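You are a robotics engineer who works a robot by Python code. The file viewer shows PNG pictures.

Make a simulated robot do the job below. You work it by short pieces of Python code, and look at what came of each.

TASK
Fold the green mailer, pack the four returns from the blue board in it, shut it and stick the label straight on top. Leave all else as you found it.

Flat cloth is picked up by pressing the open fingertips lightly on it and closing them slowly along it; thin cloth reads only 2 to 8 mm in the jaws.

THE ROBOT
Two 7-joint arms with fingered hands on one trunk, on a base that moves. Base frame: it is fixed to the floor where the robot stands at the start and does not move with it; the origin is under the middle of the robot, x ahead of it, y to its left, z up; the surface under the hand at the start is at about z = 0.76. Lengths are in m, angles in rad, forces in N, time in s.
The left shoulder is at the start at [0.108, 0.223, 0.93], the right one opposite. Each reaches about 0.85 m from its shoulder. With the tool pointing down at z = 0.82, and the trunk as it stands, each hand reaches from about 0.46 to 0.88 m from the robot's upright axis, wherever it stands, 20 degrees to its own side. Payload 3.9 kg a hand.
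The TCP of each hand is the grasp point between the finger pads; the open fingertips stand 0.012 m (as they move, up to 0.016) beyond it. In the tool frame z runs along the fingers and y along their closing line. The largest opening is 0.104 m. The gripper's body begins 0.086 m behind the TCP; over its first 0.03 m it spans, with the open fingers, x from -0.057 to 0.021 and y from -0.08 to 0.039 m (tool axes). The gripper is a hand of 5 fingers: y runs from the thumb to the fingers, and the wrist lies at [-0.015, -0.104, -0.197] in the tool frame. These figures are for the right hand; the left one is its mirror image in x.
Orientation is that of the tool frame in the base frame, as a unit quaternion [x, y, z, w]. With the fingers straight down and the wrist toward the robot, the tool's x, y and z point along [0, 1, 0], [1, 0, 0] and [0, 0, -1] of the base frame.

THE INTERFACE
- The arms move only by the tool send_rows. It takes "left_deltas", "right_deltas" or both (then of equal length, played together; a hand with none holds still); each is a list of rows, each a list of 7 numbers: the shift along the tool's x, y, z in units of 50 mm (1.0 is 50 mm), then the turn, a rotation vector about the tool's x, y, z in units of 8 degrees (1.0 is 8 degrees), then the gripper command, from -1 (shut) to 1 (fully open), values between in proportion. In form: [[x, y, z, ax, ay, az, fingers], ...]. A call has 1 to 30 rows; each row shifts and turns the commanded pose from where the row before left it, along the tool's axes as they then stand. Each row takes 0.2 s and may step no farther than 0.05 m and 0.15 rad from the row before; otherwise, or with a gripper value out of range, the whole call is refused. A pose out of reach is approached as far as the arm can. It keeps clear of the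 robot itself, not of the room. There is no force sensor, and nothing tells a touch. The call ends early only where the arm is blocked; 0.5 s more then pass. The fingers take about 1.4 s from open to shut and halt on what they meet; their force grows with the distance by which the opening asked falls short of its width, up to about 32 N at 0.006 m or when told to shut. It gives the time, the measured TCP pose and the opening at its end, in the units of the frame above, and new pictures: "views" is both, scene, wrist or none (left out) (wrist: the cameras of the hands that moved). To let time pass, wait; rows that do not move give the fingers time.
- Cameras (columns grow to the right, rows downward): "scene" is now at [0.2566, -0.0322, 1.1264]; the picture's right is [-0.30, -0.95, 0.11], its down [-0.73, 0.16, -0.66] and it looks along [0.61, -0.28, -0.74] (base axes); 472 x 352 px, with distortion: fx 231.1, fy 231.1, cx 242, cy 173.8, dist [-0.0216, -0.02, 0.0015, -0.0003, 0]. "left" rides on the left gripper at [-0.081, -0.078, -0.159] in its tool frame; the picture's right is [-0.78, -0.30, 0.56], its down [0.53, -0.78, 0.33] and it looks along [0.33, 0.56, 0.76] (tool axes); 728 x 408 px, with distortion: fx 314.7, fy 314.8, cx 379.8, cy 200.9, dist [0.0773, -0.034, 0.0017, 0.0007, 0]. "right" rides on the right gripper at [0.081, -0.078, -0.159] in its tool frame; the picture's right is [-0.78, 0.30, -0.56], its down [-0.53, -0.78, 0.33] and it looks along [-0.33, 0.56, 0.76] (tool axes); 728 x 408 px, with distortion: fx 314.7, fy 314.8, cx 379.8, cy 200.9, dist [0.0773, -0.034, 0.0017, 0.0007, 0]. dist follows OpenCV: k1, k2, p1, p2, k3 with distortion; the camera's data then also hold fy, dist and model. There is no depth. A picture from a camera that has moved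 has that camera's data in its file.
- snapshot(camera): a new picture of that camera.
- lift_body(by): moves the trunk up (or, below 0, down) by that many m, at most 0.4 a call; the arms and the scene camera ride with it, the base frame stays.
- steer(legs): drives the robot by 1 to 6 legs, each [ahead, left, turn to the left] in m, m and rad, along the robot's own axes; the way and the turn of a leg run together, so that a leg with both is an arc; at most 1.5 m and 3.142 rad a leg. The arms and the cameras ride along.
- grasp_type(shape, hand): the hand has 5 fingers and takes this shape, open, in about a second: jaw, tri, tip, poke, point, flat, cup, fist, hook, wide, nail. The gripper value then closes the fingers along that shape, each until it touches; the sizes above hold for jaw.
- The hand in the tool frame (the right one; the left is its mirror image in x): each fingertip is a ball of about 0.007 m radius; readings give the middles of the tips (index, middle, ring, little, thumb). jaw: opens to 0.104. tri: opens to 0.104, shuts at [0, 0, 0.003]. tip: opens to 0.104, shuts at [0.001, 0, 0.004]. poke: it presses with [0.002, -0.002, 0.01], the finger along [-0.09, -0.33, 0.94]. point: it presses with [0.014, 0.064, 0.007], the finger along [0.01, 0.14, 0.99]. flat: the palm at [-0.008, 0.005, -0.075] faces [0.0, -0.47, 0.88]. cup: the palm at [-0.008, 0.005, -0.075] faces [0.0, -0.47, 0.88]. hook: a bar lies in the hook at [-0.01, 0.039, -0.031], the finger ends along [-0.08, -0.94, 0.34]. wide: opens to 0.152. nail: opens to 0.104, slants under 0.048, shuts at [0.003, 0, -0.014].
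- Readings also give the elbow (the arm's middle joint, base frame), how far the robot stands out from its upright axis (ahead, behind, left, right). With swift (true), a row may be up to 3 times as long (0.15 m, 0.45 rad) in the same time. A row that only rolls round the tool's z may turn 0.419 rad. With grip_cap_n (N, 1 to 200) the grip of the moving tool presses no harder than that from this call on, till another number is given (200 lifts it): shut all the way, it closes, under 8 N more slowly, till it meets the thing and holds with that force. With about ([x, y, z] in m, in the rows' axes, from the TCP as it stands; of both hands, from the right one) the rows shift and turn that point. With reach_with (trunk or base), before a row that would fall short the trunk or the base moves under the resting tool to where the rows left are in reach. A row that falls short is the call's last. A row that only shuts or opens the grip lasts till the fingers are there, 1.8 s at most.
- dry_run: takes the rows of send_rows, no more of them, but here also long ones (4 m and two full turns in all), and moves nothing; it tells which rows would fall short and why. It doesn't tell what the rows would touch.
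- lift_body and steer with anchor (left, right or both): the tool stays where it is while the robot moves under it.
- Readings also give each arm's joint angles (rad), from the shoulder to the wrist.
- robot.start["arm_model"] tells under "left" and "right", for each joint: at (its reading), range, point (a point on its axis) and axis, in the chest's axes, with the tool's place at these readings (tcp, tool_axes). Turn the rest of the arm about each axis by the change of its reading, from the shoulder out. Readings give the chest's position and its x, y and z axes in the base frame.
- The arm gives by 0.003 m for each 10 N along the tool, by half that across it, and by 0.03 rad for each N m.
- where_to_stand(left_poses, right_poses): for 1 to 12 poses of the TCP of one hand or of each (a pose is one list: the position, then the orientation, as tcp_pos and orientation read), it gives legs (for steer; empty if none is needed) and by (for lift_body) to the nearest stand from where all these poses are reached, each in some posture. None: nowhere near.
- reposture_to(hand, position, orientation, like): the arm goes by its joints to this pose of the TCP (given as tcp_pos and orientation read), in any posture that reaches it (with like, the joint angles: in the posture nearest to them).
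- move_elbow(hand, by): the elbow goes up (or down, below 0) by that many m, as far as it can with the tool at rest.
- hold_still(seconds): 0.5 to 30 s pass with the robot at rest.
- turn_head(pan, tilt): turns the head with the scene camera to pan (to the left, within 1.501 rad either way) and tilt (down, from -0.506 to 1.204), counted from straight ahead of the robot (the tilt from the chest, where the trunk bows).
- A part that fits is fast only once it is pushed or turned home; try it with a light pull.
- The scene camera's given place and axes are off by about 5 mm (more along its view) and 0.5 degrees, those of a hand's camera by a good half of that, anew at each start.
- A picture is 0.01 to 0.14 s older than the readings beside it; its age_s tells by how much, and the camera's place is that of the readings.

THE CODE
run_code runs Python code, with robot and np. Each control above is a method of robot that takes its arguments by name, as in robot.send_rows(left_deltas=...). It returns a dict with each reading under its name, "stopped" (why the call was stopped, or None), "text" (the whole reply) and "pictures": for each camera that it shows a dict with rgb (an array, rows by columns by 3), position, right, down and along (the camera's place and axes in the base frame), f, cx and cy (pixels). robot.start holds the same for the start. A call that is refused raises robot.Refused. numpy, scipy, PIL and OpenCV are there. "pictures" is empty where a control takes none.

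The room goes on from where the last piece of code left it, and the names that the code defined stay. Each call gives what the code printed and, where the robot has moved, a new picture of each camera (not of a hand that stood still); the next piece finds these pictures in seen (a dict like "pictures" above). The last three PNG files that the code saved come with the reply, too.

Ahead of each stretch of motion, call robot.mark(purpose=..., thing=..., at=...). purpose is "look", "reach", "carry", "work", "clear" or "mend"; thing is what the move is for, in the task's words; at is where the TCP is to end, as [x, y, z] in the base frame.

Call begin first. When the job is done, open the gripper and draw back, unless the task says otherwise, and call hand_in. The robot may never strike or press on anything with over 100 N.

Request:
begin()

```text
The code runs in /workdir/runs/start0.
clock: 0.0
left_tcp_pos: [0.5252, 0.0292, 0.9439]
left_orientation: [0.707, 0.707, -0.001, -0.001]
left_grip_width: 0.1036
left_shape: jaw
left_fingertips: [[-0.0051, 0.0582, 0.0028], [0.0111, 0.0592, 0.0038], [0.0276, 0.0596, -0.0001], [0.0428, 0.0574, -0.0185], [0.0004, -0.0587, 0.0017]]
left_joint angles: [2.086, 0.309, -1.04, 1.826, 1.176, -2.012, 1.302]
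left_elbow: [0.4184, 0.3048, 0.9898]
right_tcp_pos: [0.3286, -0.3817, 0.9753]
right_orientation: [0.707, 0.708, 0.0, -0.001]
right_grip_width: 0.1033
right_shape: jaw
right_fingertips: [[0.0062, 0.058, 0.0031], [-0.0108, 0.0585, 0.004], [-0.0286, 0.0588, -0.0005], [-0.0426, 0.0578, -0.0189], [-0.0004, -0.0589, 0.0018]]
right_joint angles: [0.387, 1.543, 1.108, 2.203, -1.281, 1.979, -2.471]
right_elbow: [0.1148, -0.5512, 0.9403]
trunk travel left (down, up): [-0.075, 0.316]
robot x, y, heading: [-0.0012, -0.0018, -0.002]
stands out: [0.601, 0.452, 0.374, 0.62]
chest position: [0.0718, -0.0014, 0.9436]
chest axes: [[0.9377, 0.0006, -0.3475], [0.0, 1.0, 0.0017], [0.3475, -0.0016, 0.9377]]
head pan, tilt: [-0.328, 0.506]
at 0 s; pictures: scene, right, left
```

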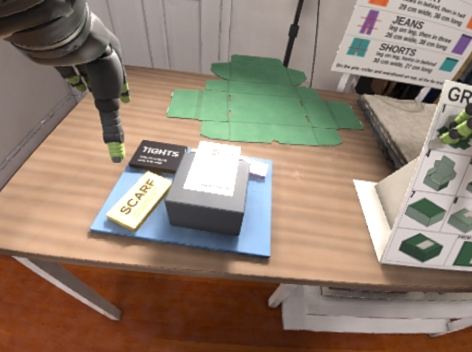

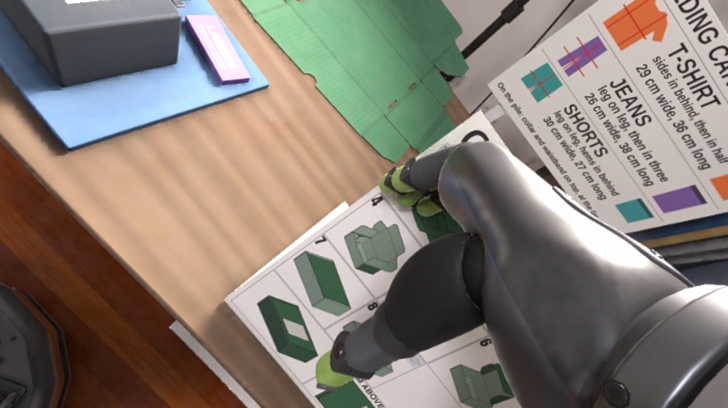

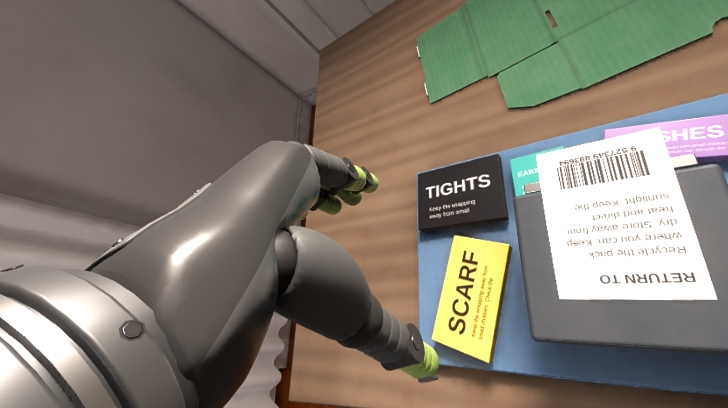

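```python
import numpy as np, cv2, os
from PIL import Image
print(robot.start.keys())
print(robot.start['arm_model'])
for k,v in robot.start['pictures'].items():
    print(k,{a:(b if a!='rgb' else b.shape) for a,b in v.items()})
def up(p,name,s=3,crop=None):
    im=p['rgb'] if isinstance(p,dict) else p
    if crop: im=im[crop[1]:crop[3],crop[0]:crop[2]]
    Image.fromarray(np.asarray(im,dtype=np.uint8)).resize((int(im.shape[1]*s),int(im.shape[0]*s)),Image.BICUBIC).save(name)
up(robot.start['pictures']['scene'],'a.png',3)
print(os.getcwd(), os.listdir('.'))
print([m for m in dir(robot) if not m.startswith('_')])
```

```text
dict_keys(['stopped', 'text', 'clock', 'left_tcp_pos', 'left_orientation', 'left_grip_width', 'left_shape', 'left_fingertips', 'left_joint angles', 'left_elbow', 'right_tcp_pos', 'right_orientation', 'right_grip_width', 'right_shape', 'right_fingertips', 'right_joint angles', 'right_elbow', 'trunk travel left (down, up)', 'robot x, y, heading', 'stands out', 'chest position', 'chest axes', 'head pan, tilt', 'pictures', 'arm_model'])
{'left': {'at': [2.08497, 0.30962, -1.03934, 1.82579, 1.17653, -2.01236, 1.30202], 'range': [[-1.15192, 2.96706], [-0.40143, 2.56563], [-2.56563, 2.56563], [0.03491, 2.51327], [-2.86234, 2.86234], [-2.00713, 2.00713], [-3.00197, 3.00197]], 'point': [[0.0378, 0.1551, -0.0002], [0.0379, 0.2246, -0.0003], [0.1193, 0.2546, 0.0459], [0.3088, 0.3082, 0.1651], [0.3024, 0.2257, 0.2191], [0.255, 0.0467, 0.3085], [0.3014, 0.0466, 0.2788]], 'axis': [[-0.0006, -1.0, 0.0016], [-0.4938, 0.0017, 0.8696], [-0.8284, -0.305, -0.4698], [0.5597, -0.484, -0.6727], [0.2304, 0.8706, -0.4347], [-0.52, -0.2675, -0.8112], [-0.8421, 0.0014, 0.5393]], 'slides': [False, False, False, False, False, False, False], 'tcp': [0.4216, 0.0313, 0.16], 'tool_axes':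 [[0.0001, 1.0, -0.0024], [0.9375, 0.0007, 0.348], [0.348, -0.0023, -0.9375]]}, 'right': {'at': [0.38676, 1.54305, 1.10794, 2.20278, -1.28072, 1.97833, -2.47174], 'range': [[-1.15192, 2.96706], [-0.40143, 2.56563], [-2.56563, 2.56563], [0.03491, 2.51327], [-2.86234, 2.86234], [-2.00713, 2.00713], [-3.00197, 3.00197]], 'point': [[0.0376, -0.152, 0.0003], [0.0376, -0.2215, 0.0004], [0.0386, -0.3197, -0.0019], [0.0423, -0.5494, 0.0125], [0.0486, -0.5105, 0.1031], [0.0596, -0.3929, 0.2714], [0.106, -0.393, 0.2418]], 'axis': [[-0.0006, -1.0, 0.0016], [-0.9253, -0.0001, -0.3793], [0.0099, -0.9997, -0.0241], [-0.9972, -0.0117, 0.0737], [0.0538, 0.5717, 0.8187], [-0.3348, 0.7827, -0.5246], [0.8424, -0.0009, -0.5389]], 'slides': [False, False, False, False, False, False, False], 'tcp': [0.2263, -0.3782, 0.1229], 'tool_axes': [[-0.0003, 1.0, -0.002], [0.9373, 0.0009, 0.3484], [0.3484, -0.0018, -0.9373]]}}
scene {'position': array([ 0.2566, -0.0322,  1.1264]), 'right': array([-0.3022, -0.9468,  0.1104]), 'down': array([-0.7342,  0.1574, -0.6605]), 'along': array([ 0.608 , -0.2807, -0.7427]), 'f': 231.1, 'cx': 242.0, 'cy': 173.8, 'fy': 231.1, 'dist': array([-0.0216, -0.02  ,  0.0015, -0.0003,  0.    ]), 'model': 'radial', 'age_s': 0.019, 'rgb': (352, 472, 3)}
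right {'position': array([ 0.2497, -0.3003,  1.1363]), 'right': array([ 0.2979, -0.7772,  0.5542]), 'down': array([-0.7775, -0.5344, -0.3315]), 'along': array([ 0.5538, -0.3322, -0.7635]), 'f': 314.7, 'cx': 379.8, 'cy': 200.9, 'fy': 314.8, 'dist': array([ 0.0773, -0.034 ,  0.0017,  0.0007,  0.    ]), 'model': 'radial', 'age_s': 0.049, 'rgb': (408, 728, 3)}
left {'position': array([ 0.4479, -0.0524,  1.1038]), 'right': array([-0.2968, -0.7748, -0.5583]), 'down': array([-0.7767,  0.5359, -0.331 ]), 'along': array([ 0.5556,  0.3354, -0.7608]), 'f': 314.7, 'cx': 379.8, 'cy': 200.9, 'fy': 314.8, 'dist': array([ 0.0773, -0.034 ,  0.0017,  0.0007,  0.    ]), 'model': 'radial', 'age_s': 0.032, 'rgb': (408, 728, 3)}
/workdir/runs/start0 ['now.json', '.link', '.new', 'a.png', '.mark', '.shown', 'printed.txt', 'pics']
['Refused', 'start']
at 0 s; pictures: a.png
```

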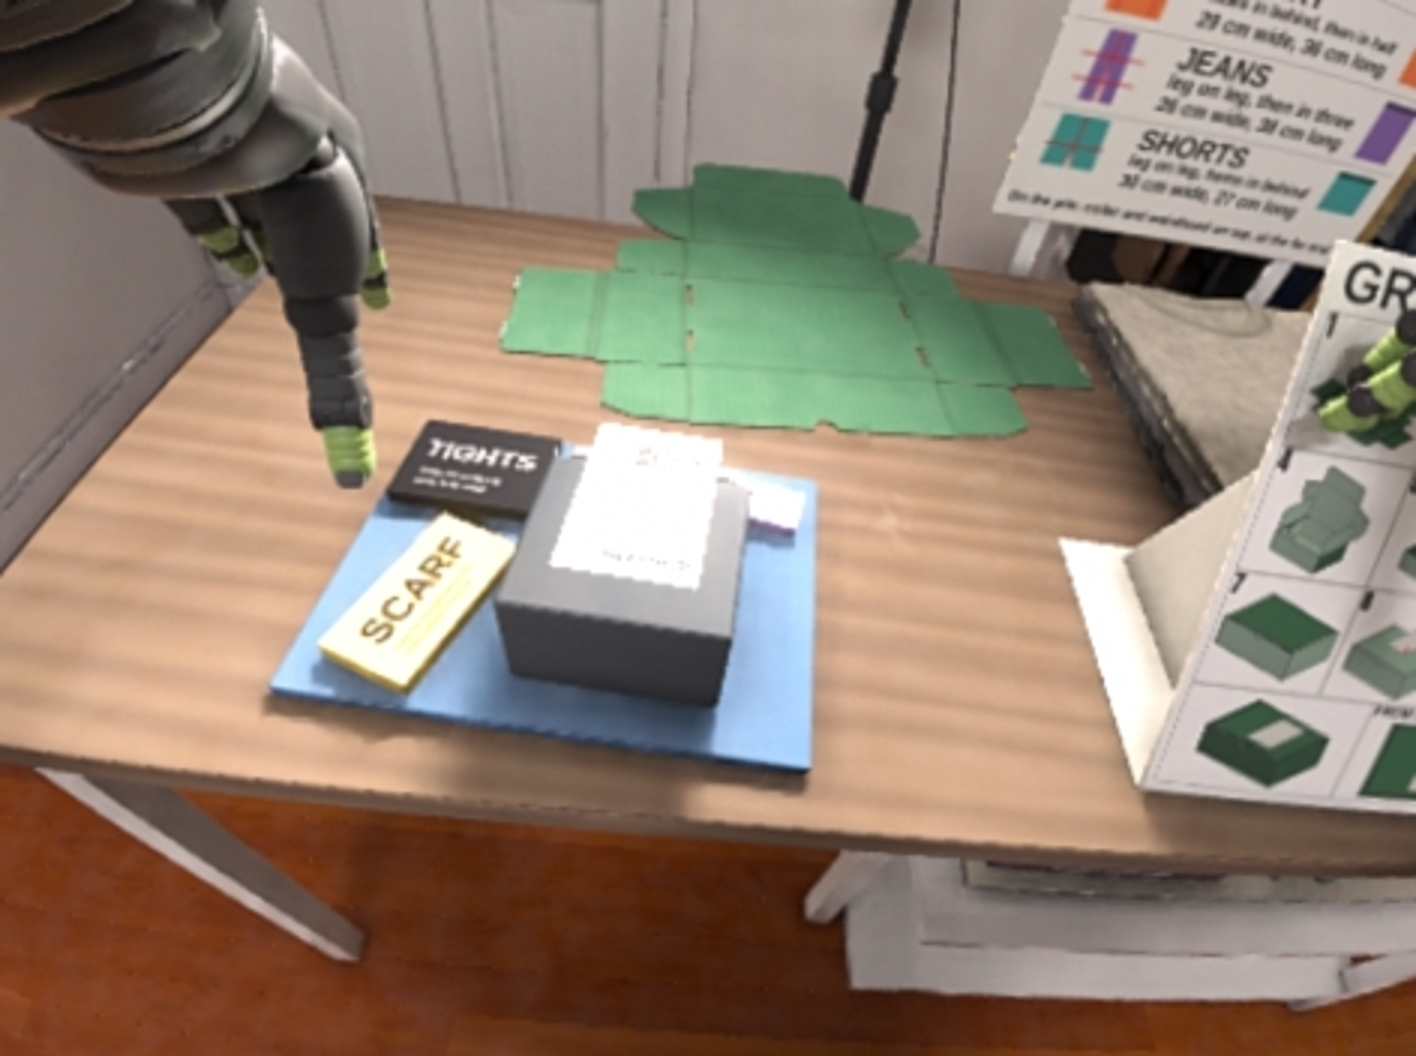

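```python
S0=robot.start['pictures']
robot.mark(purpose="look",thing="instruction card of the green mailer",at=[0.33,-0.38,0.975])
r=robot.turn_head(pan=-0.95,tilt=0.45)
print(r['text'])
S1=r['pictures']['scene']
up(S1,'a.png',3)
up(S0['right'],'b.png',2)
up(S0['left'],'c.png',2)
```

```text
clock: 1.4
left_tcp_pos: [0.5256, 0.0295, 0.9437]
left_orientation: [0.707, 0.707, -0.001, -0.002]
left_grip_width: 0.1036
left_shape: jaw
left_fingertips: [[-0.0051, 0.0582, 0.0028], [0.0111, 0.0592, 0.0038], [0.0276, 0.0596, -0.0001], [0.0428, 0.0574, -0.0185], [0.0004, -0.0587, 0.0017]]
left_joint angles: [2.086, 0.311, -1.04, 1.824, 1.176, -2.012, 1.3]
left_elbow: [0.4186, 0.3054, 0.9922]
right_tcp_pos: [0.329, -0.3815, 0.9749]
right_orientation: [0.707, 0.708, 0.0, -0.001]
right_grip_width: 0.1033
right_shape: jaw
right_fingertips: [[0.0062, 0.058, 0.0031], [-0.0108, 0.0585, 0.004], [-0.0286, 0.0588, -0.0005], [-0.0426, 0.0578, -0.0189], [-0.0004, -0.0589, 0.0018]]
right_joint angles: [0.386, 1.543, 1.107, 2.203, -1.281, 1.976, -2.471]
right_elbow: [0.1148, -0.5512, 0.9403]
trunk travel left (down, up): [-0.075, 0.316]
robot x, y, heading: [-0.0012, -0.0018, -0.002]
stands out: [0.602, 0.452, 0.375, 0.62]
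chest position: [0.0718, -0.0014, 0.9436]
chest axes: [[0.9377, 0.0006, -0.3475], [0.0, 1.0, 0.0017], [0.3475, -0.0016, 0.9377]]
head pan, tilt: [-0.949, 0.45]
at 1 s; pictures: scene, a.png, b.png, c.png
```

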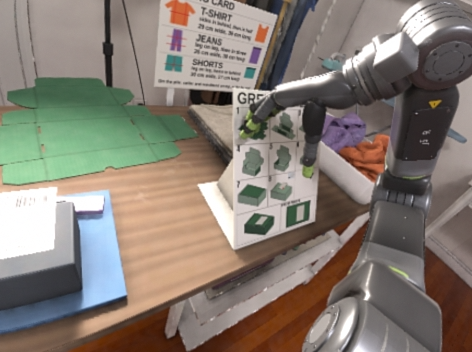

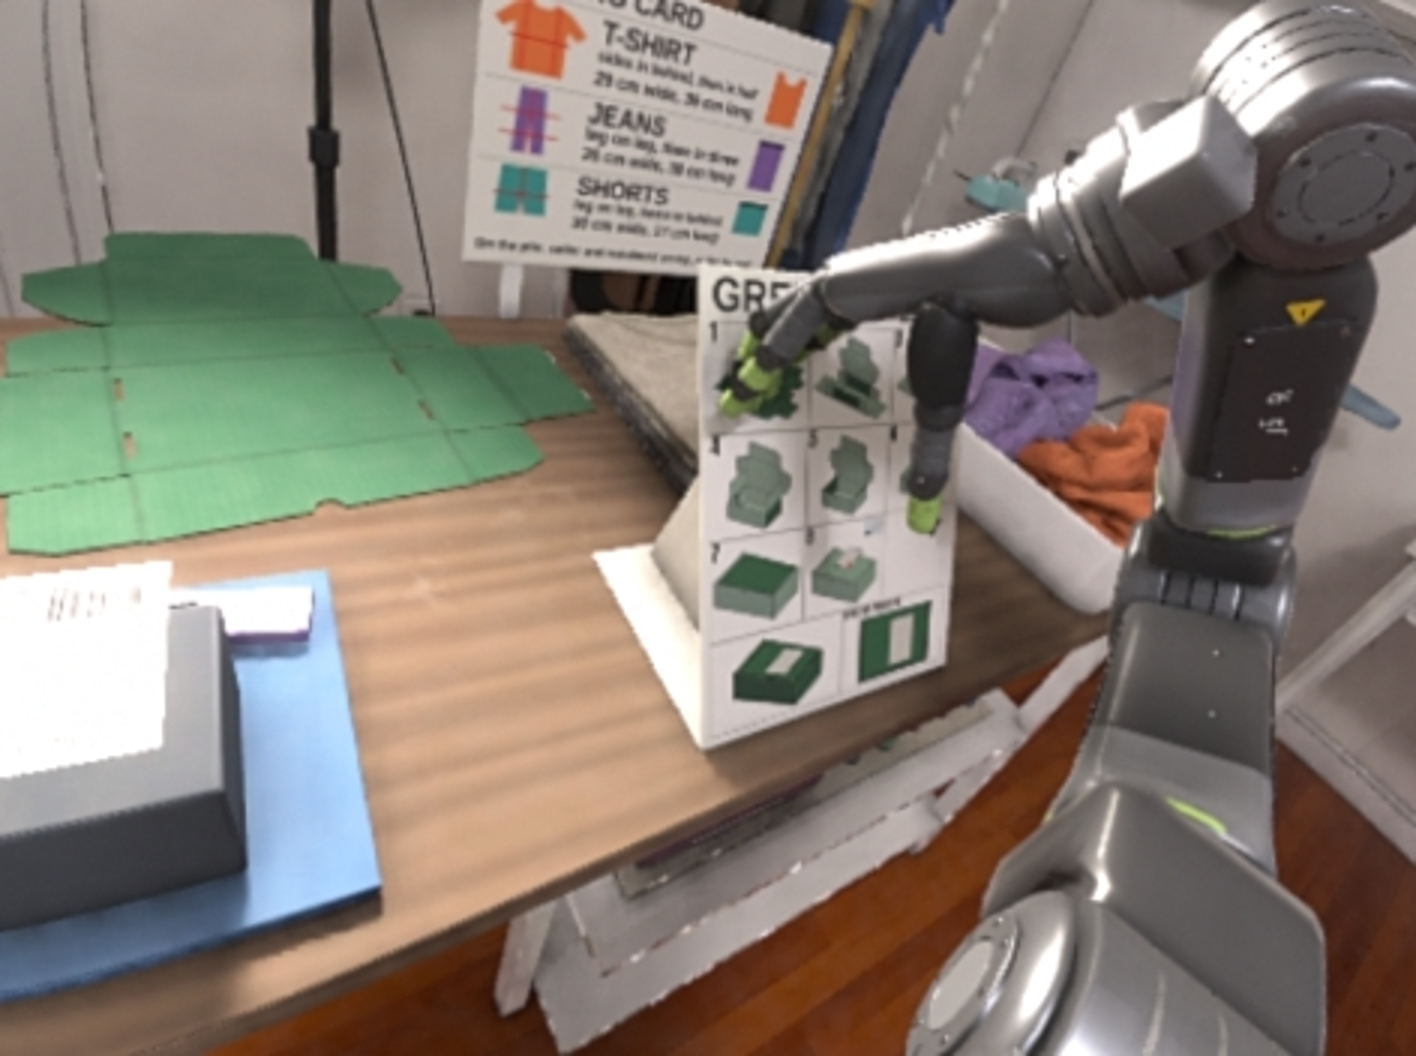

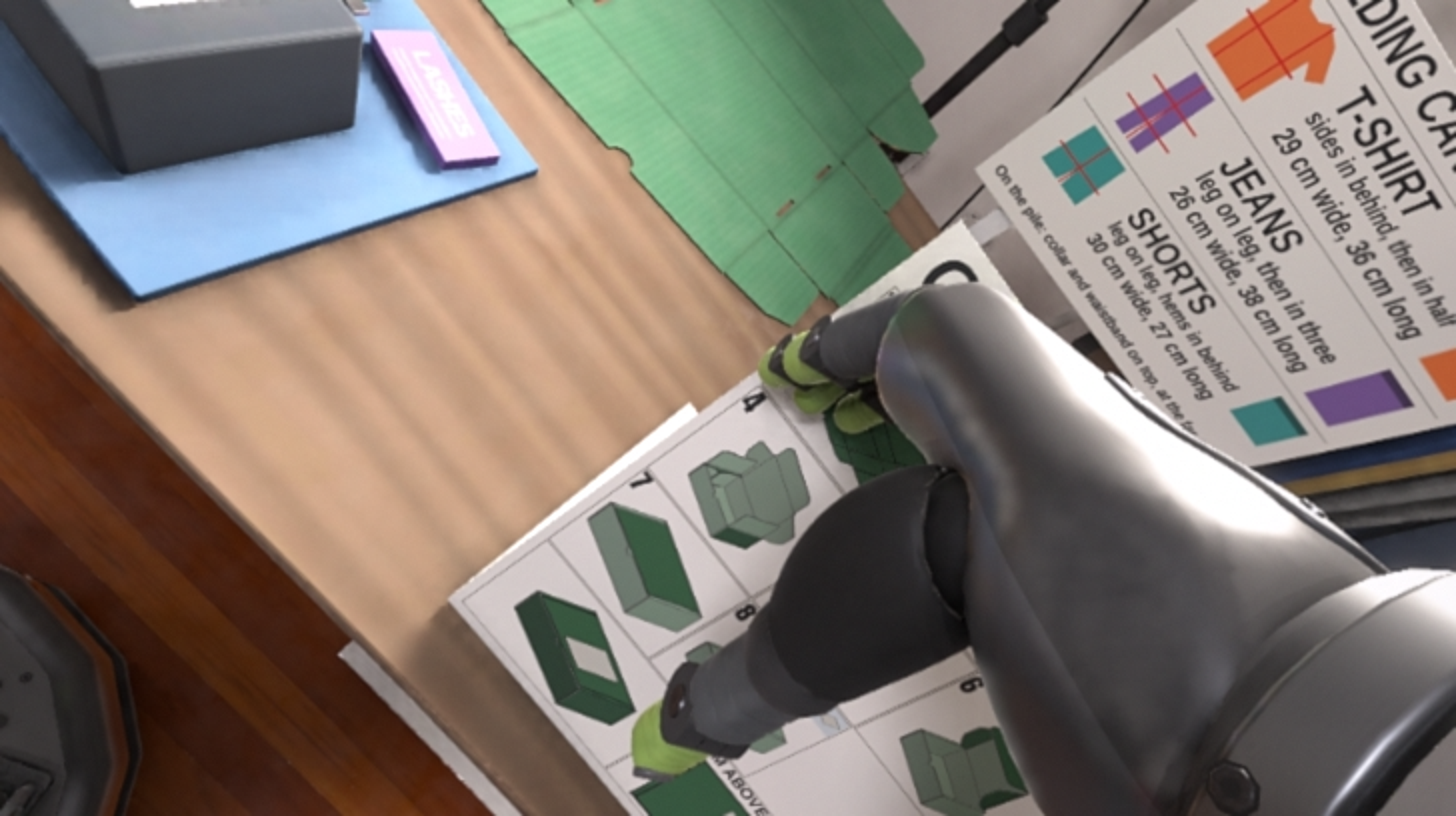

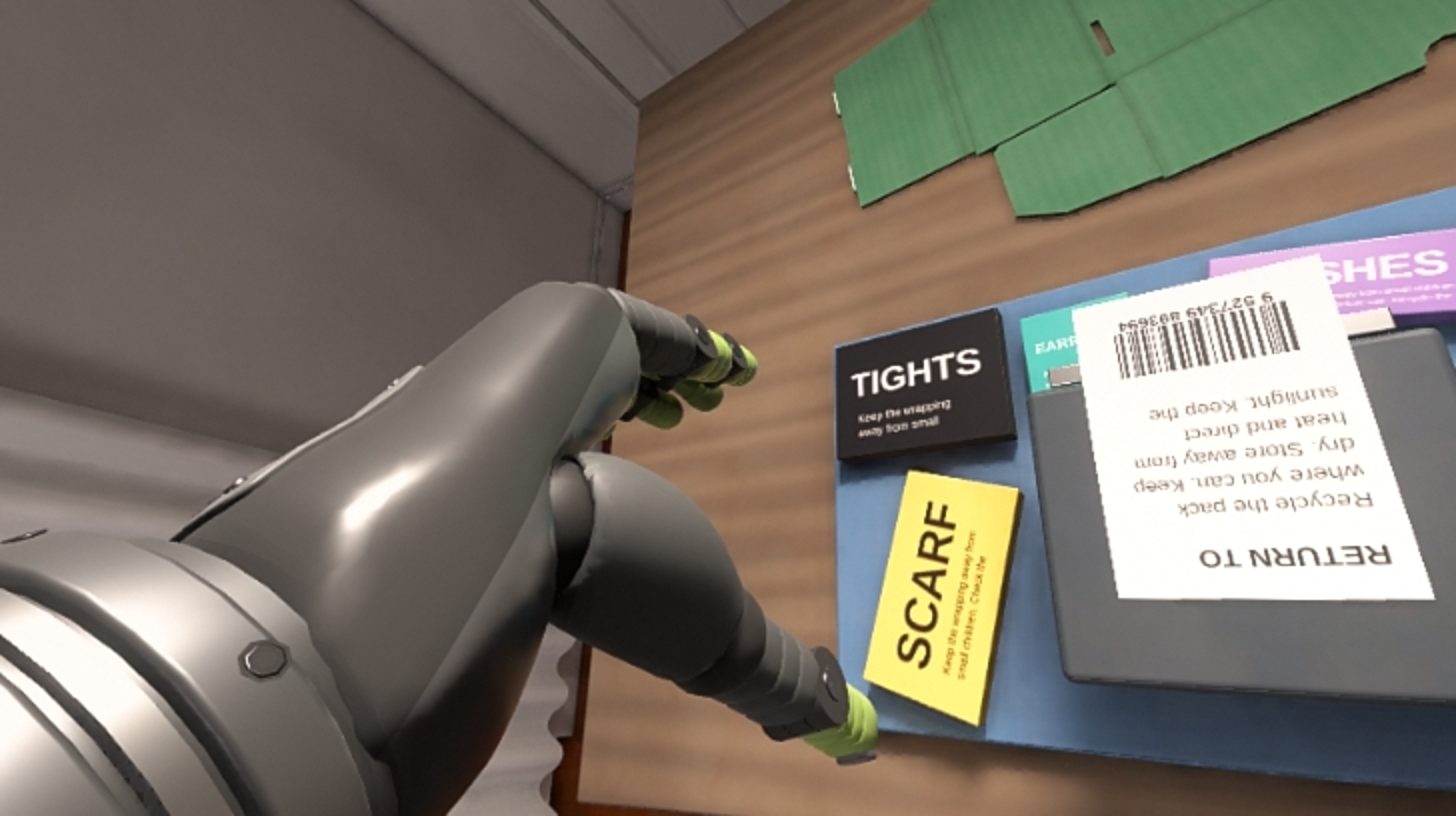

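```python
from scipy.spatial.transform import Rotation as Rot
np.set_printoptions(precision=4,suppress=True,linewidth=160)
def Kd(p): return np.array([[p['f'],0,p['cx']],[0,p.get('fy',p['f']),p['cy']],[0,0,1.]]),np.array(p['dist'],float)
def Rc(p): return np.array([p['right'],p['down'],p['along']]).T
def ray(p,u,v):
    K,d=Kd(p)
    x=cv2.undistortPointsIter(np.array([[[u,v]]],float),K,d,None,None,(3,100,1e-9))[0,0]
    w=Rc(p)@np.array([x[0],x[1],1.]); return np.array(p['position']),w/np.linalg.norm(w)
def onz(p,u,v,z):
    o,w=ray(p,u,v); return o+w*(z-o[2])/w[2]
def proj(p,P):
    K,d=Kd(p); P=np.atleast_2d(np.array(P,float))
    c=(P-np.array(p['position']))@Rc(p)
    uv,_=cv2.projectPoints(c,np.zeros(3),np.zeros(3),K,d); return uv[:,0]
def tri(*obs):
    A=np.zeros((3,3));b=np.zeros(3);L=[]
    for p,u,v in obs:
        o,w=ray(p,u,v);M=np.eye(3)-np.outer(w,w);A+=M;b+=M@o;L.append((o,M))
    X=np.linalg.solve(A,b); return X,[float(np.linalg.norm(M@(X-o))) for o,M in L]
def ortho(p,z,x0,x1,y0,y1,res=0.0005,name=None,grid=0.05):
    xs=np.arange(x1,x0,-res); ys=np.arange(y1,y0,-res)
    X,Y=np.meshgrid(xs,ys,indexing='ij')
    P=np.stack([X.ravel(),Y.ravel(),np.full(X.size,z)],1)
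    c=(P-np.array(p['position']))@Rc(p)
    K,d=Kd(p); a=c[:,0]/c[:,2]; b=c[:,1]/c[:,2]; r2=a*a+b*b
    f=1+d[0]*r2+d[1]*r2*r2
    u=K[0,0]*(a*f+2*d[2]*a*b+d[3]*(r2+2*a*a))+K[0,2]; v=K[1,1]*(b*f+d[2]*(r2+2*b*b)+2*d[3]*a*b)+K[1,2]
    bad=(c[:,2]<=0)|(r2>2.6); u[bad]=-10; v[bad]=-10
    im=cv2.remap(np.asarray(p['rgb'],np.uint8),u.reshape(X.shape).astype(np.float32),v.reshape(X.shape).astype(np.float32),cv2.INTER_CUBIC)
    im=np.ascontiguousarray(im)
    if grid:
        for x in np.arange(np.ceil(x0/grid)*grid,x1,grid):
            i=int(round((x1-x)/res)); ov=im.copy(); cv2.line(ov,(0,i),(im.shape[1],i),(255,255,0),1); im=cv2.addWeighted(ov,.35,im,.65,0); cv2.putText(im,'%.2f'%x,(2,i-2),0,0.45,(255,0,0),1)
        for y in np.arange(np.ceil(y0/grid)*grid,y1,grid):
            j=int(round((y1-y)/res)); ov=im.copy(); cv2.line(ov,(j,0),(j,im.shape[0]),(255,255,0),1); im=cv2.addWeighted(ov,.35,im,.65,0); cv2.putText(im,'%.2f'%y,(j+2,12),0,0.45,(255,0,0),1)
    if name: Image.fromarray(im).save(name)
    return im
sc,L0,R0=S0['scene'],S0['left'],S0['right']
print('board near right corner',tri((sc,808/3,767/3),(S1,380/3,888/3),(R0,138/2,297/2)))
print('board far right',tri((sc,816/3,482/3),(S1,327/3,571/3),(R0,537/2,171/2)))
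print('notch',tri((sc,825/3,423/3),(S1,328/3,502/3),(R0,622/2,152/2),(L0,1436/2,45/2)))
print('front left ear corner',tri((sc,603/3,405/3),(S1,10/3,550/3),(L0,1016/2,217/2)))
print('left flap near corner',tri((sc,503/3,350/3),(L0,862/2,207/2)))
print('printer near right top',tri((sc,730/3,637/3),(S1,226/3,793/3),(R0,98/2,68/2)))
print('label near left',tri((sc,552/3,565/3),(L0,1118/2,598/2)))
print('label near right',tri((sc,697/3,588/3),(L0,1434/2,599/2),(S1,163/3,750/3)))
print('label far left',tri((sc,600/3,425/3),(L0,1072/2,309/2)))
print('label far right',tri((sc,722/3,438/3),(L0,1319/2,255/2),(S1,171/3,563/3)))
ortho(sc,0.76,0.25,1.15,-0.7,0.3,0.0008,'a.png')
ortho(S1,0.76,0.25,1.15,-0.7,0.3,0.0008,'b.png')
ortho(L0,0.76,0.25,1.15,-0.7,0.3,0.0008,'c.png')
```

```text
board near right corner (array([ 0.3675, -0.1566,  0.7746]), [0.003071689922513542, 0.00210159013585119, 0.001801378536493737])
board far right (array([ 0.566 , -0.2438,  0.7749]), [0.0020974969508579526, 0.0023221309540493113, 0.0006388604451550354])
notch (array([ 0.6432, -0.2816,  0.7626]), [0.0032310021695379633, 0.007097495026853208, 0.003831959556983121, 0.006982341791883098])
front left ear corner (array([ 0.7129, -0.1102,  0.7484]), [0.0027071938303353106, 0.003177647454157004, 0.00575203805659822])
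left flap near corner (array([ 0.7873, -0.036 ,  0.7611]), [0.004699234946886139, 0.004699234946886134])
printer near right top (array([ 0.4124, -0.1191,  0.8477]), [0.003029379164951456, 0.003347212714781165, 0.0006526208576122285])
label near left (array([ 0.4826, -0.0404,  0.8397]), [0.003470354913627688, 0.0034703549136276875])
label near right (array([ 0.4521, -0.1118,  0.8361]), [0.0016396436470356704, 0.0035616938457437956, 0.002474519504375939])
label far left (array([ 0.592 , -0.0874,  0.8325]), [0.001906577470626176, 0.0019065774706261826])
label far right (array([ 0.5589, -0.1593,  0.8355]), [0.0026699439114916284, 0.0035134649669733516, 0.002607668726153646])
at 1 s; pictures: a.png, b.png, c.png
```

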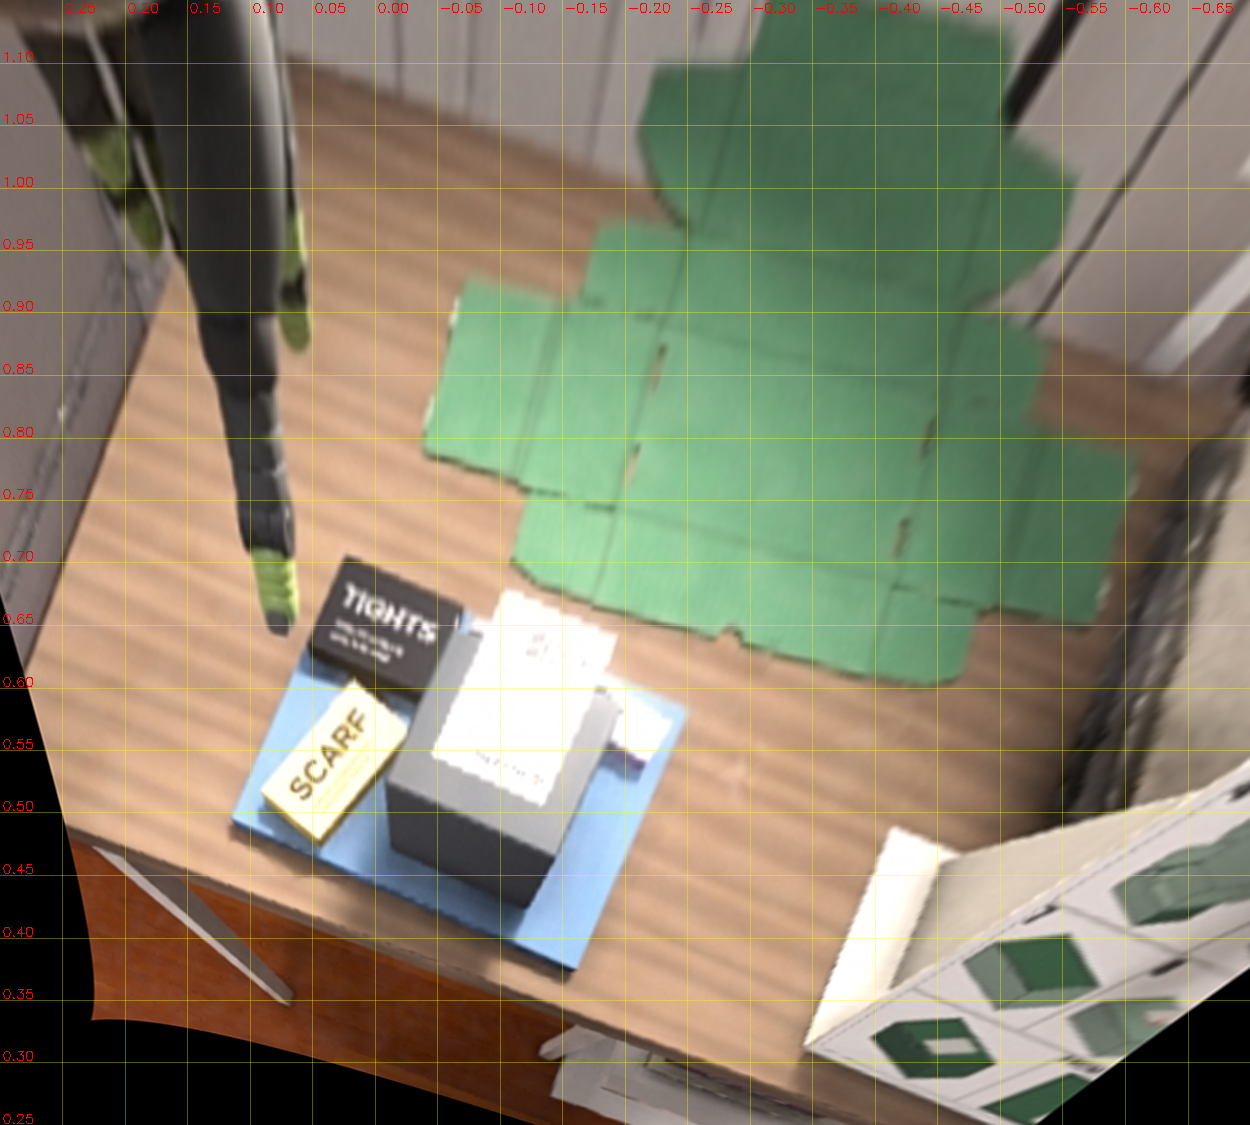

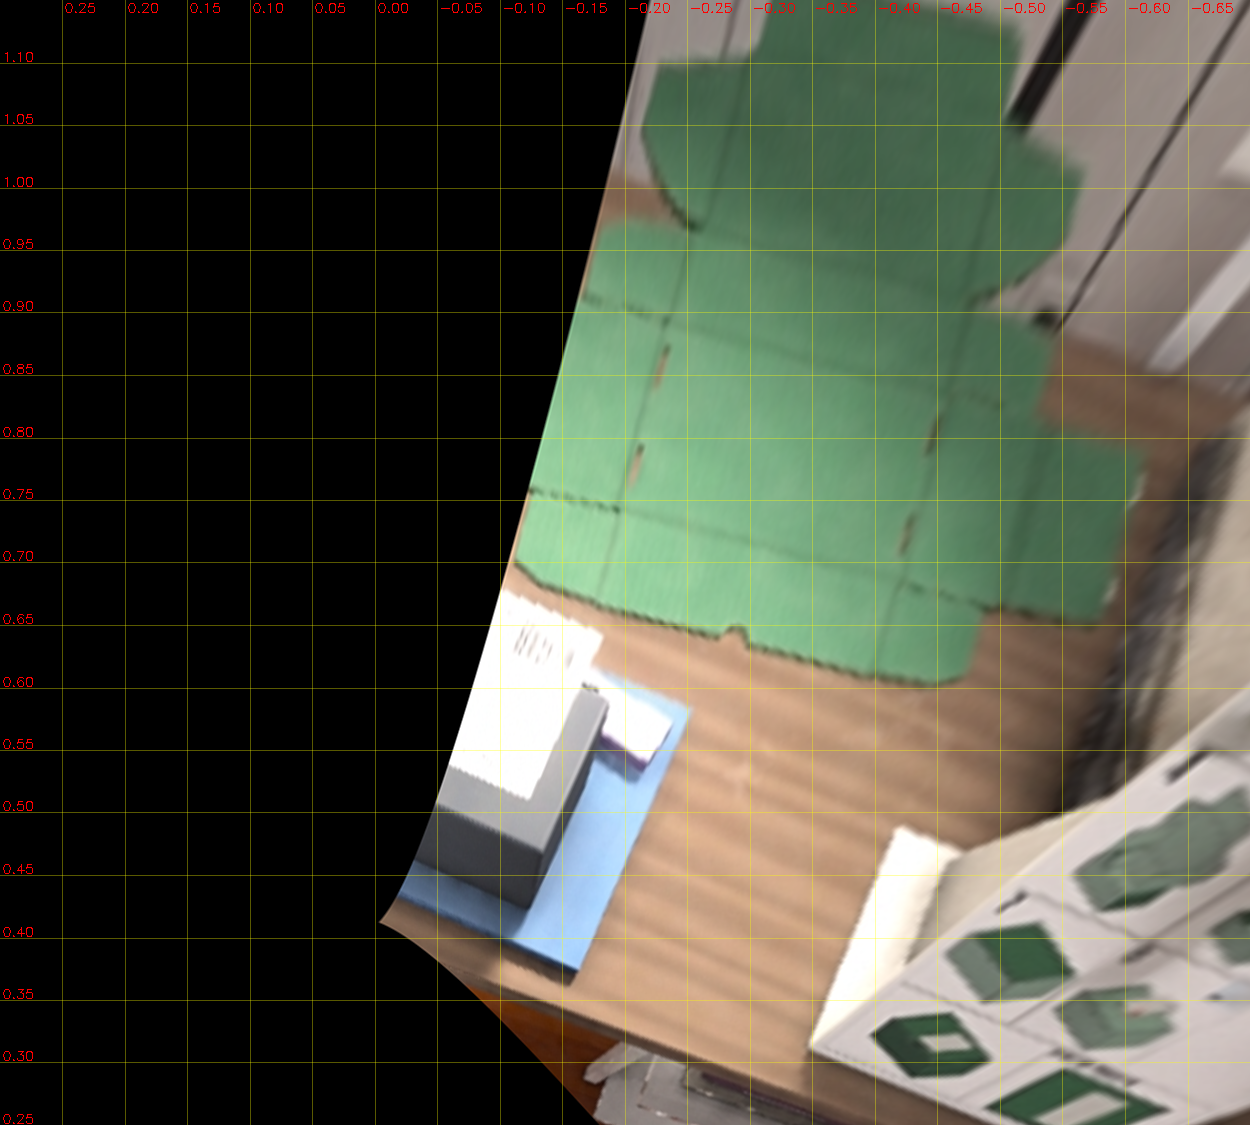

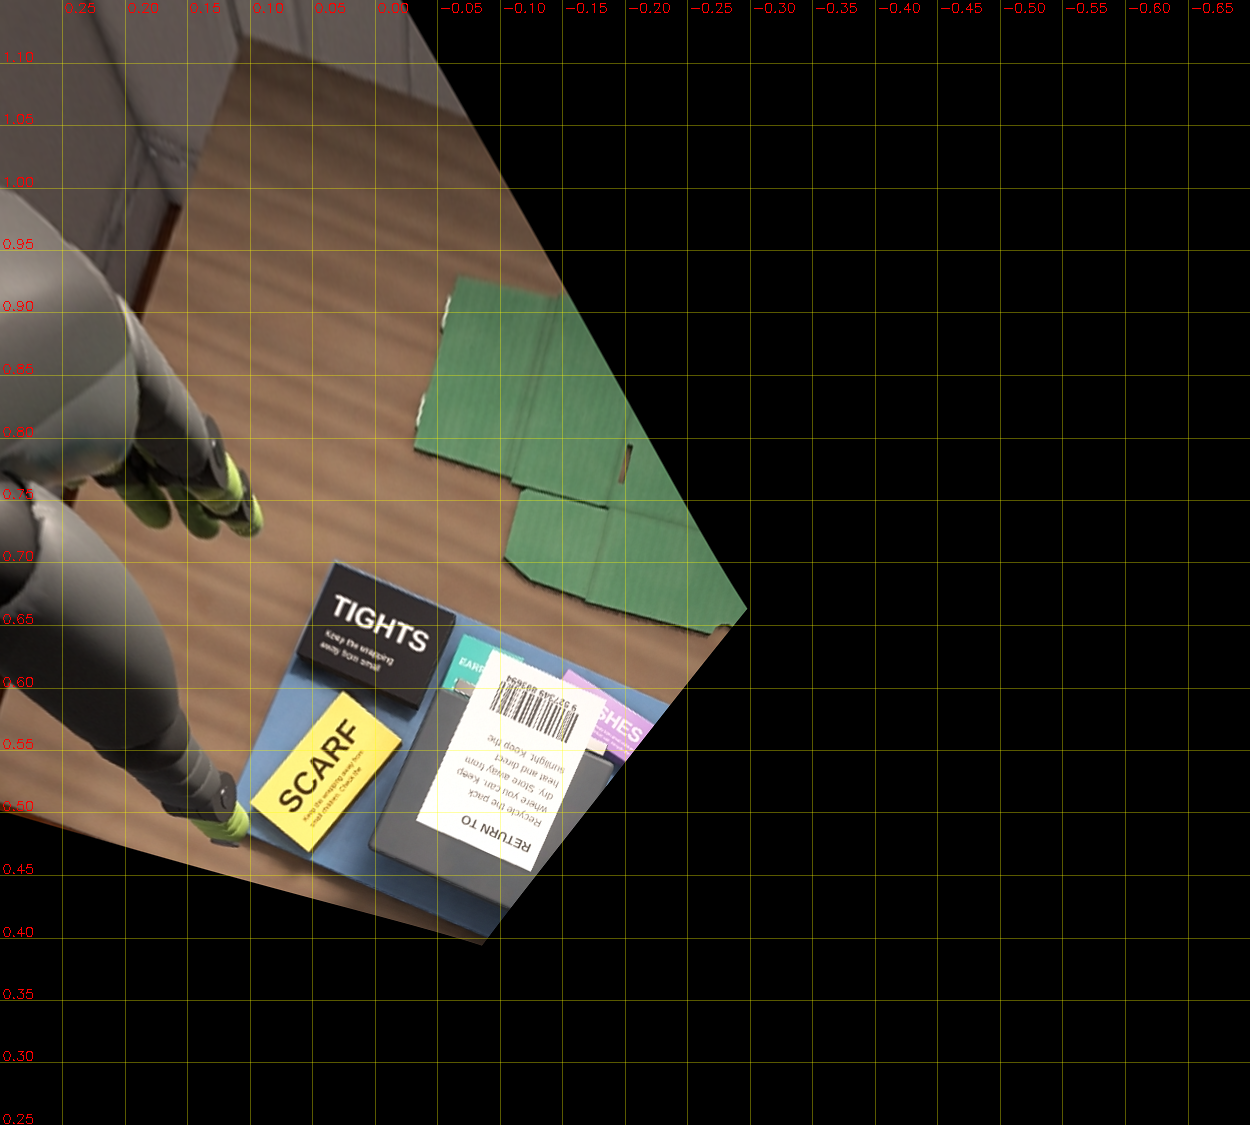

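```python
print('table leg foot',onz(sc,355/3,955/3,0))
print('white leg foot',onz(sc,812/3,918/3,0),tri((sc,815/3,921/3),(S1,507/3,1012/3)))
print('white corner',tri((sc,850/3,987/3),(S1,560/3,1055/3)))
print('white shelf corner',tri((sc,968/3,892/3),(S1,622/3,893/3)))
print('white shelf corner2',tri((sc,920/3,945/3),(S1,605/3,978/3)))
print('white R0',[onz(R0,338/2,655/2,z) for z in (0,0.2,0.4,0.6)])
print('base R0',[onz(R0,135/2,690/2,z) for z in (0.1,0.2,0.3,0.4)],[onz(R0,60/2,590/2,z) for z in (0.1,0.2,0.3,0.4)],[onz(R0,140/2,760/2,z) for z in (0.1,0.2,0.3,0.4)])
print('card corner', tri((sc,1143/3,787/3),(S1,705/3,748/3),(R0,449/2,600/2)))
print('card top left', tri((sc,1338/3,240/3),(S1,699/3,266/3),(R0,962/2,220/2)))
print('card foot', tri((sc,1061/3,540/3),(S1,595/3,555/3),(R0,692/2,403/2)))
print('sign bl', tri((sc,994/3,211/3),(S1,464/3,258/3),(R0,976/2,168/2)))
print('mat corner', tri((sc,1085/3,285/3),(S1,568/3,318/3)))
up(S0['right'],'a.png',5,crop=(230,0,500,180))
up(S0['left'],'b.png',4,crop=(400,0,728,130))
up(S1,'c.png',8,crop=(225,80,330,255))
```

```text
table leg foot [0.5363 0.2788 0.    ]
white leg foot [ 0.4059 -0.3454  0.    ] (array([ 0.3964, -0.337 ,  0.0417]), [0.00093482497930347, 0.0009348249793036078])
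white corner (array([ 0.3053, -0.3383,  0.091 ]), [0.0013994970086424524, 0.0013994970086425482])
white shelf corner (array([ 0.3283, -0.3759,  0.448 ]), [0.006059824186622435, 0.006059824186622311])
white shelf corner2 (array([ 0.3088, -0.3751,  0.2773]), [0.0003146032808528786, 0.0003146032808528739])
white R0 [array([ 0.3031, -0.3326,  0.    ]), array([ 0.2937, -0.3269,  0.2   ]), array([ 0.2843, -0.3212,  0.4   ]), array([ 0.2749, -0.3156,  0.6   ])]
base R0 [array([ 0.1998, -0.1749,  0.1   ]), array([ 0.2046, -0.187 ,  0.2   ]), array([ 0.2095, -0.1991,  0.3   ]), array([ 0.2143, -0.2112,  0.4   ])] [array([ 0.2604, -0.0539,  0.1   ]), array([ 0.2593, -0.0777,  0.2   ]), array([ 0.2583, -0.1014,  0.3   ]), array([ 0.2573, -0.1252,  0.4   ])] [array([ 0.1442, -0.2219,  0.1   ]), array([ 0.1544, -0.2295,  0.2   ]), array([ 0.1646, -0.237 ,  0.3   ]), array([ 0.1747, -0.2446,  0.4   ])]
card corner (array([ 0.3074, -0.3398,  0.7697]), [0.0026024508106642546, 0.002018671624623283, 0.002436554602482836])
card top left (array([ 0.4479, -0.3984,  1.0208]), [0.0016278373882248757, 0.0023130005808249905, 0.002856653646148284])
card foot (array([ 0.484 , -0.4138,  0.7628]), [0.001698766879992377, 0.0024249057290696035, 0.0014836102293283005])
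sign bl (array([ 0.8572, -0.5597,  0.8379]), [0.00318956151460456, 0.001407578423452456, 0.00370342197210527])
mat corner (array([ 0.7948, -0.6682,  0.7786]), [0.0010449758784385535, 0.001044975878438781])
at 1 s; pictures: a.png, b.png, c.png
```

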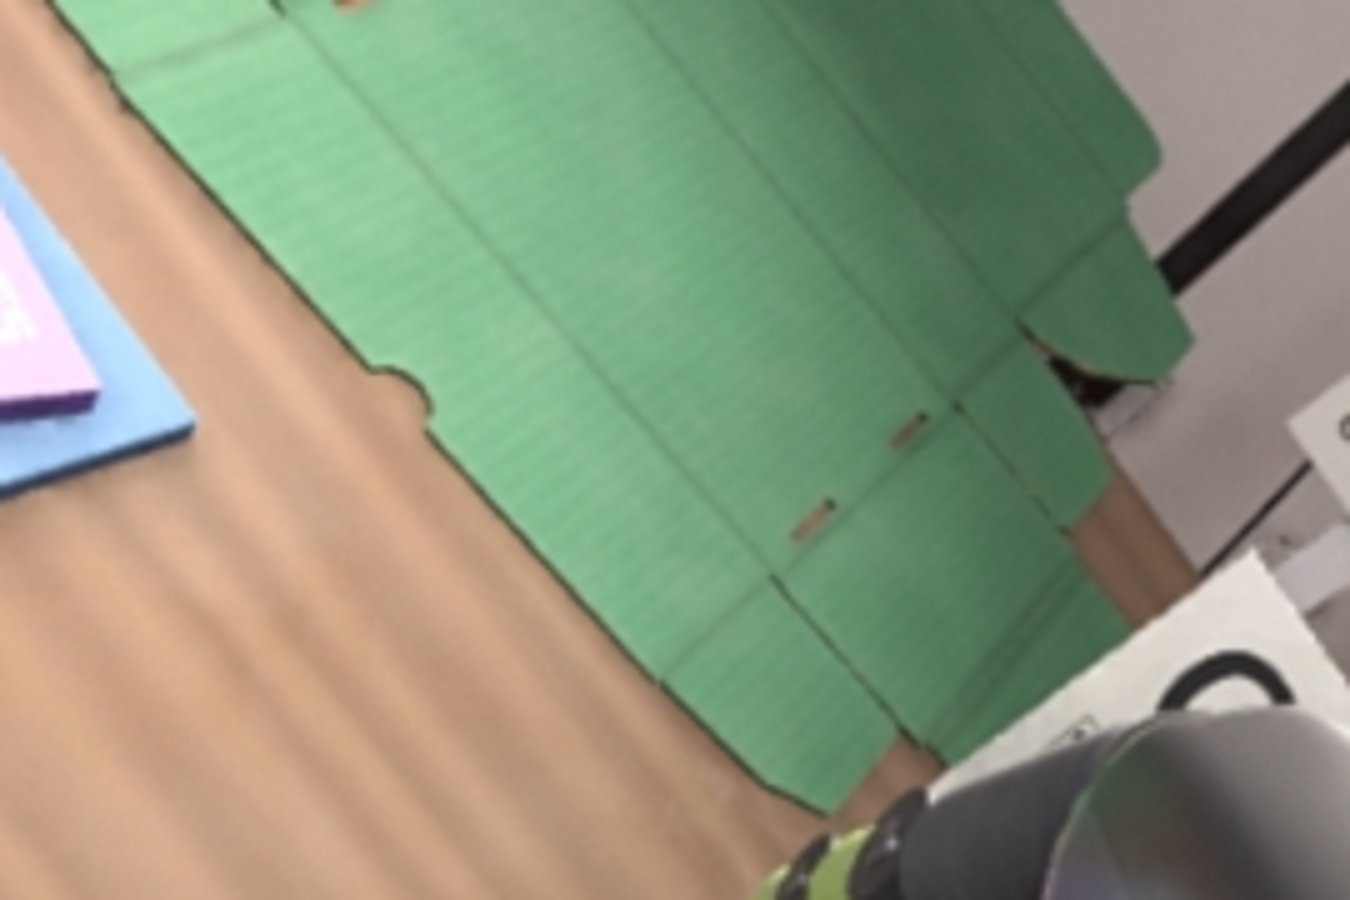

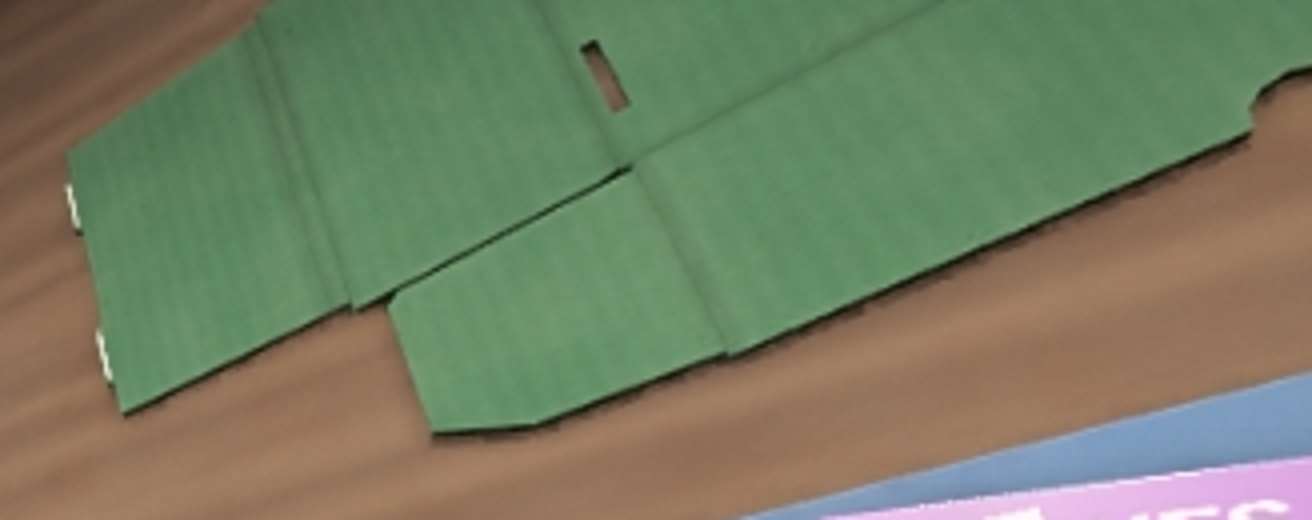

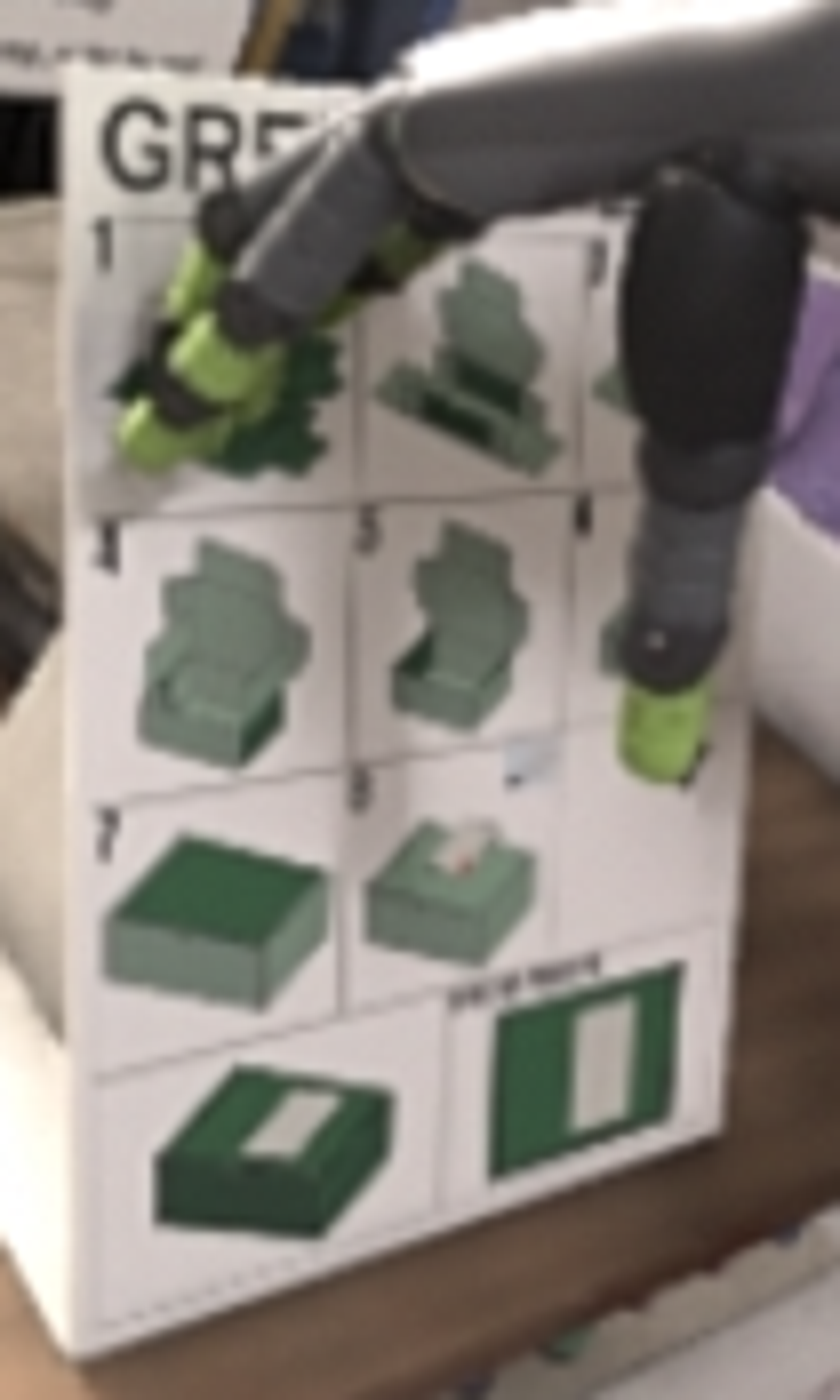

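```python
robot.mark(purpose="look",thing="room in front of the base, below the table",at=[0.33,-0.38,0.975])
r=robot.turn_head(pan=-0.1,tilt=1.15)
S2=r['pictures']['scene']; print({a:b for a,b in S2.items() if a!='rgb'})
up(S2,'a.png',3)
ortho(S2,0.2,-0.3,0.7,-0.6,0.5,0.001,'b.png',grid=0.1)
```

```text
{'position': array([ 0.2123, -0.008 ,  1.0878]), 'right': array([-0.0945, -0.995 ,  0.0333]), 'down': array([-0.9934,  0.0921, -0.0678]), 'along': array([ 0.0644, -0.0395, -0.9971]), 'f': 231.1, 'cx': 242.0, 'cy': 173.8, 'fy': 231.1, 'dist': array([-0.0216, -0.02  ,  0.0015, -0.0003,  0.    ]), 'model': 'radial', 'age_s': 0.032}
at 3 s; pictures: scene, a.png, b.png
```

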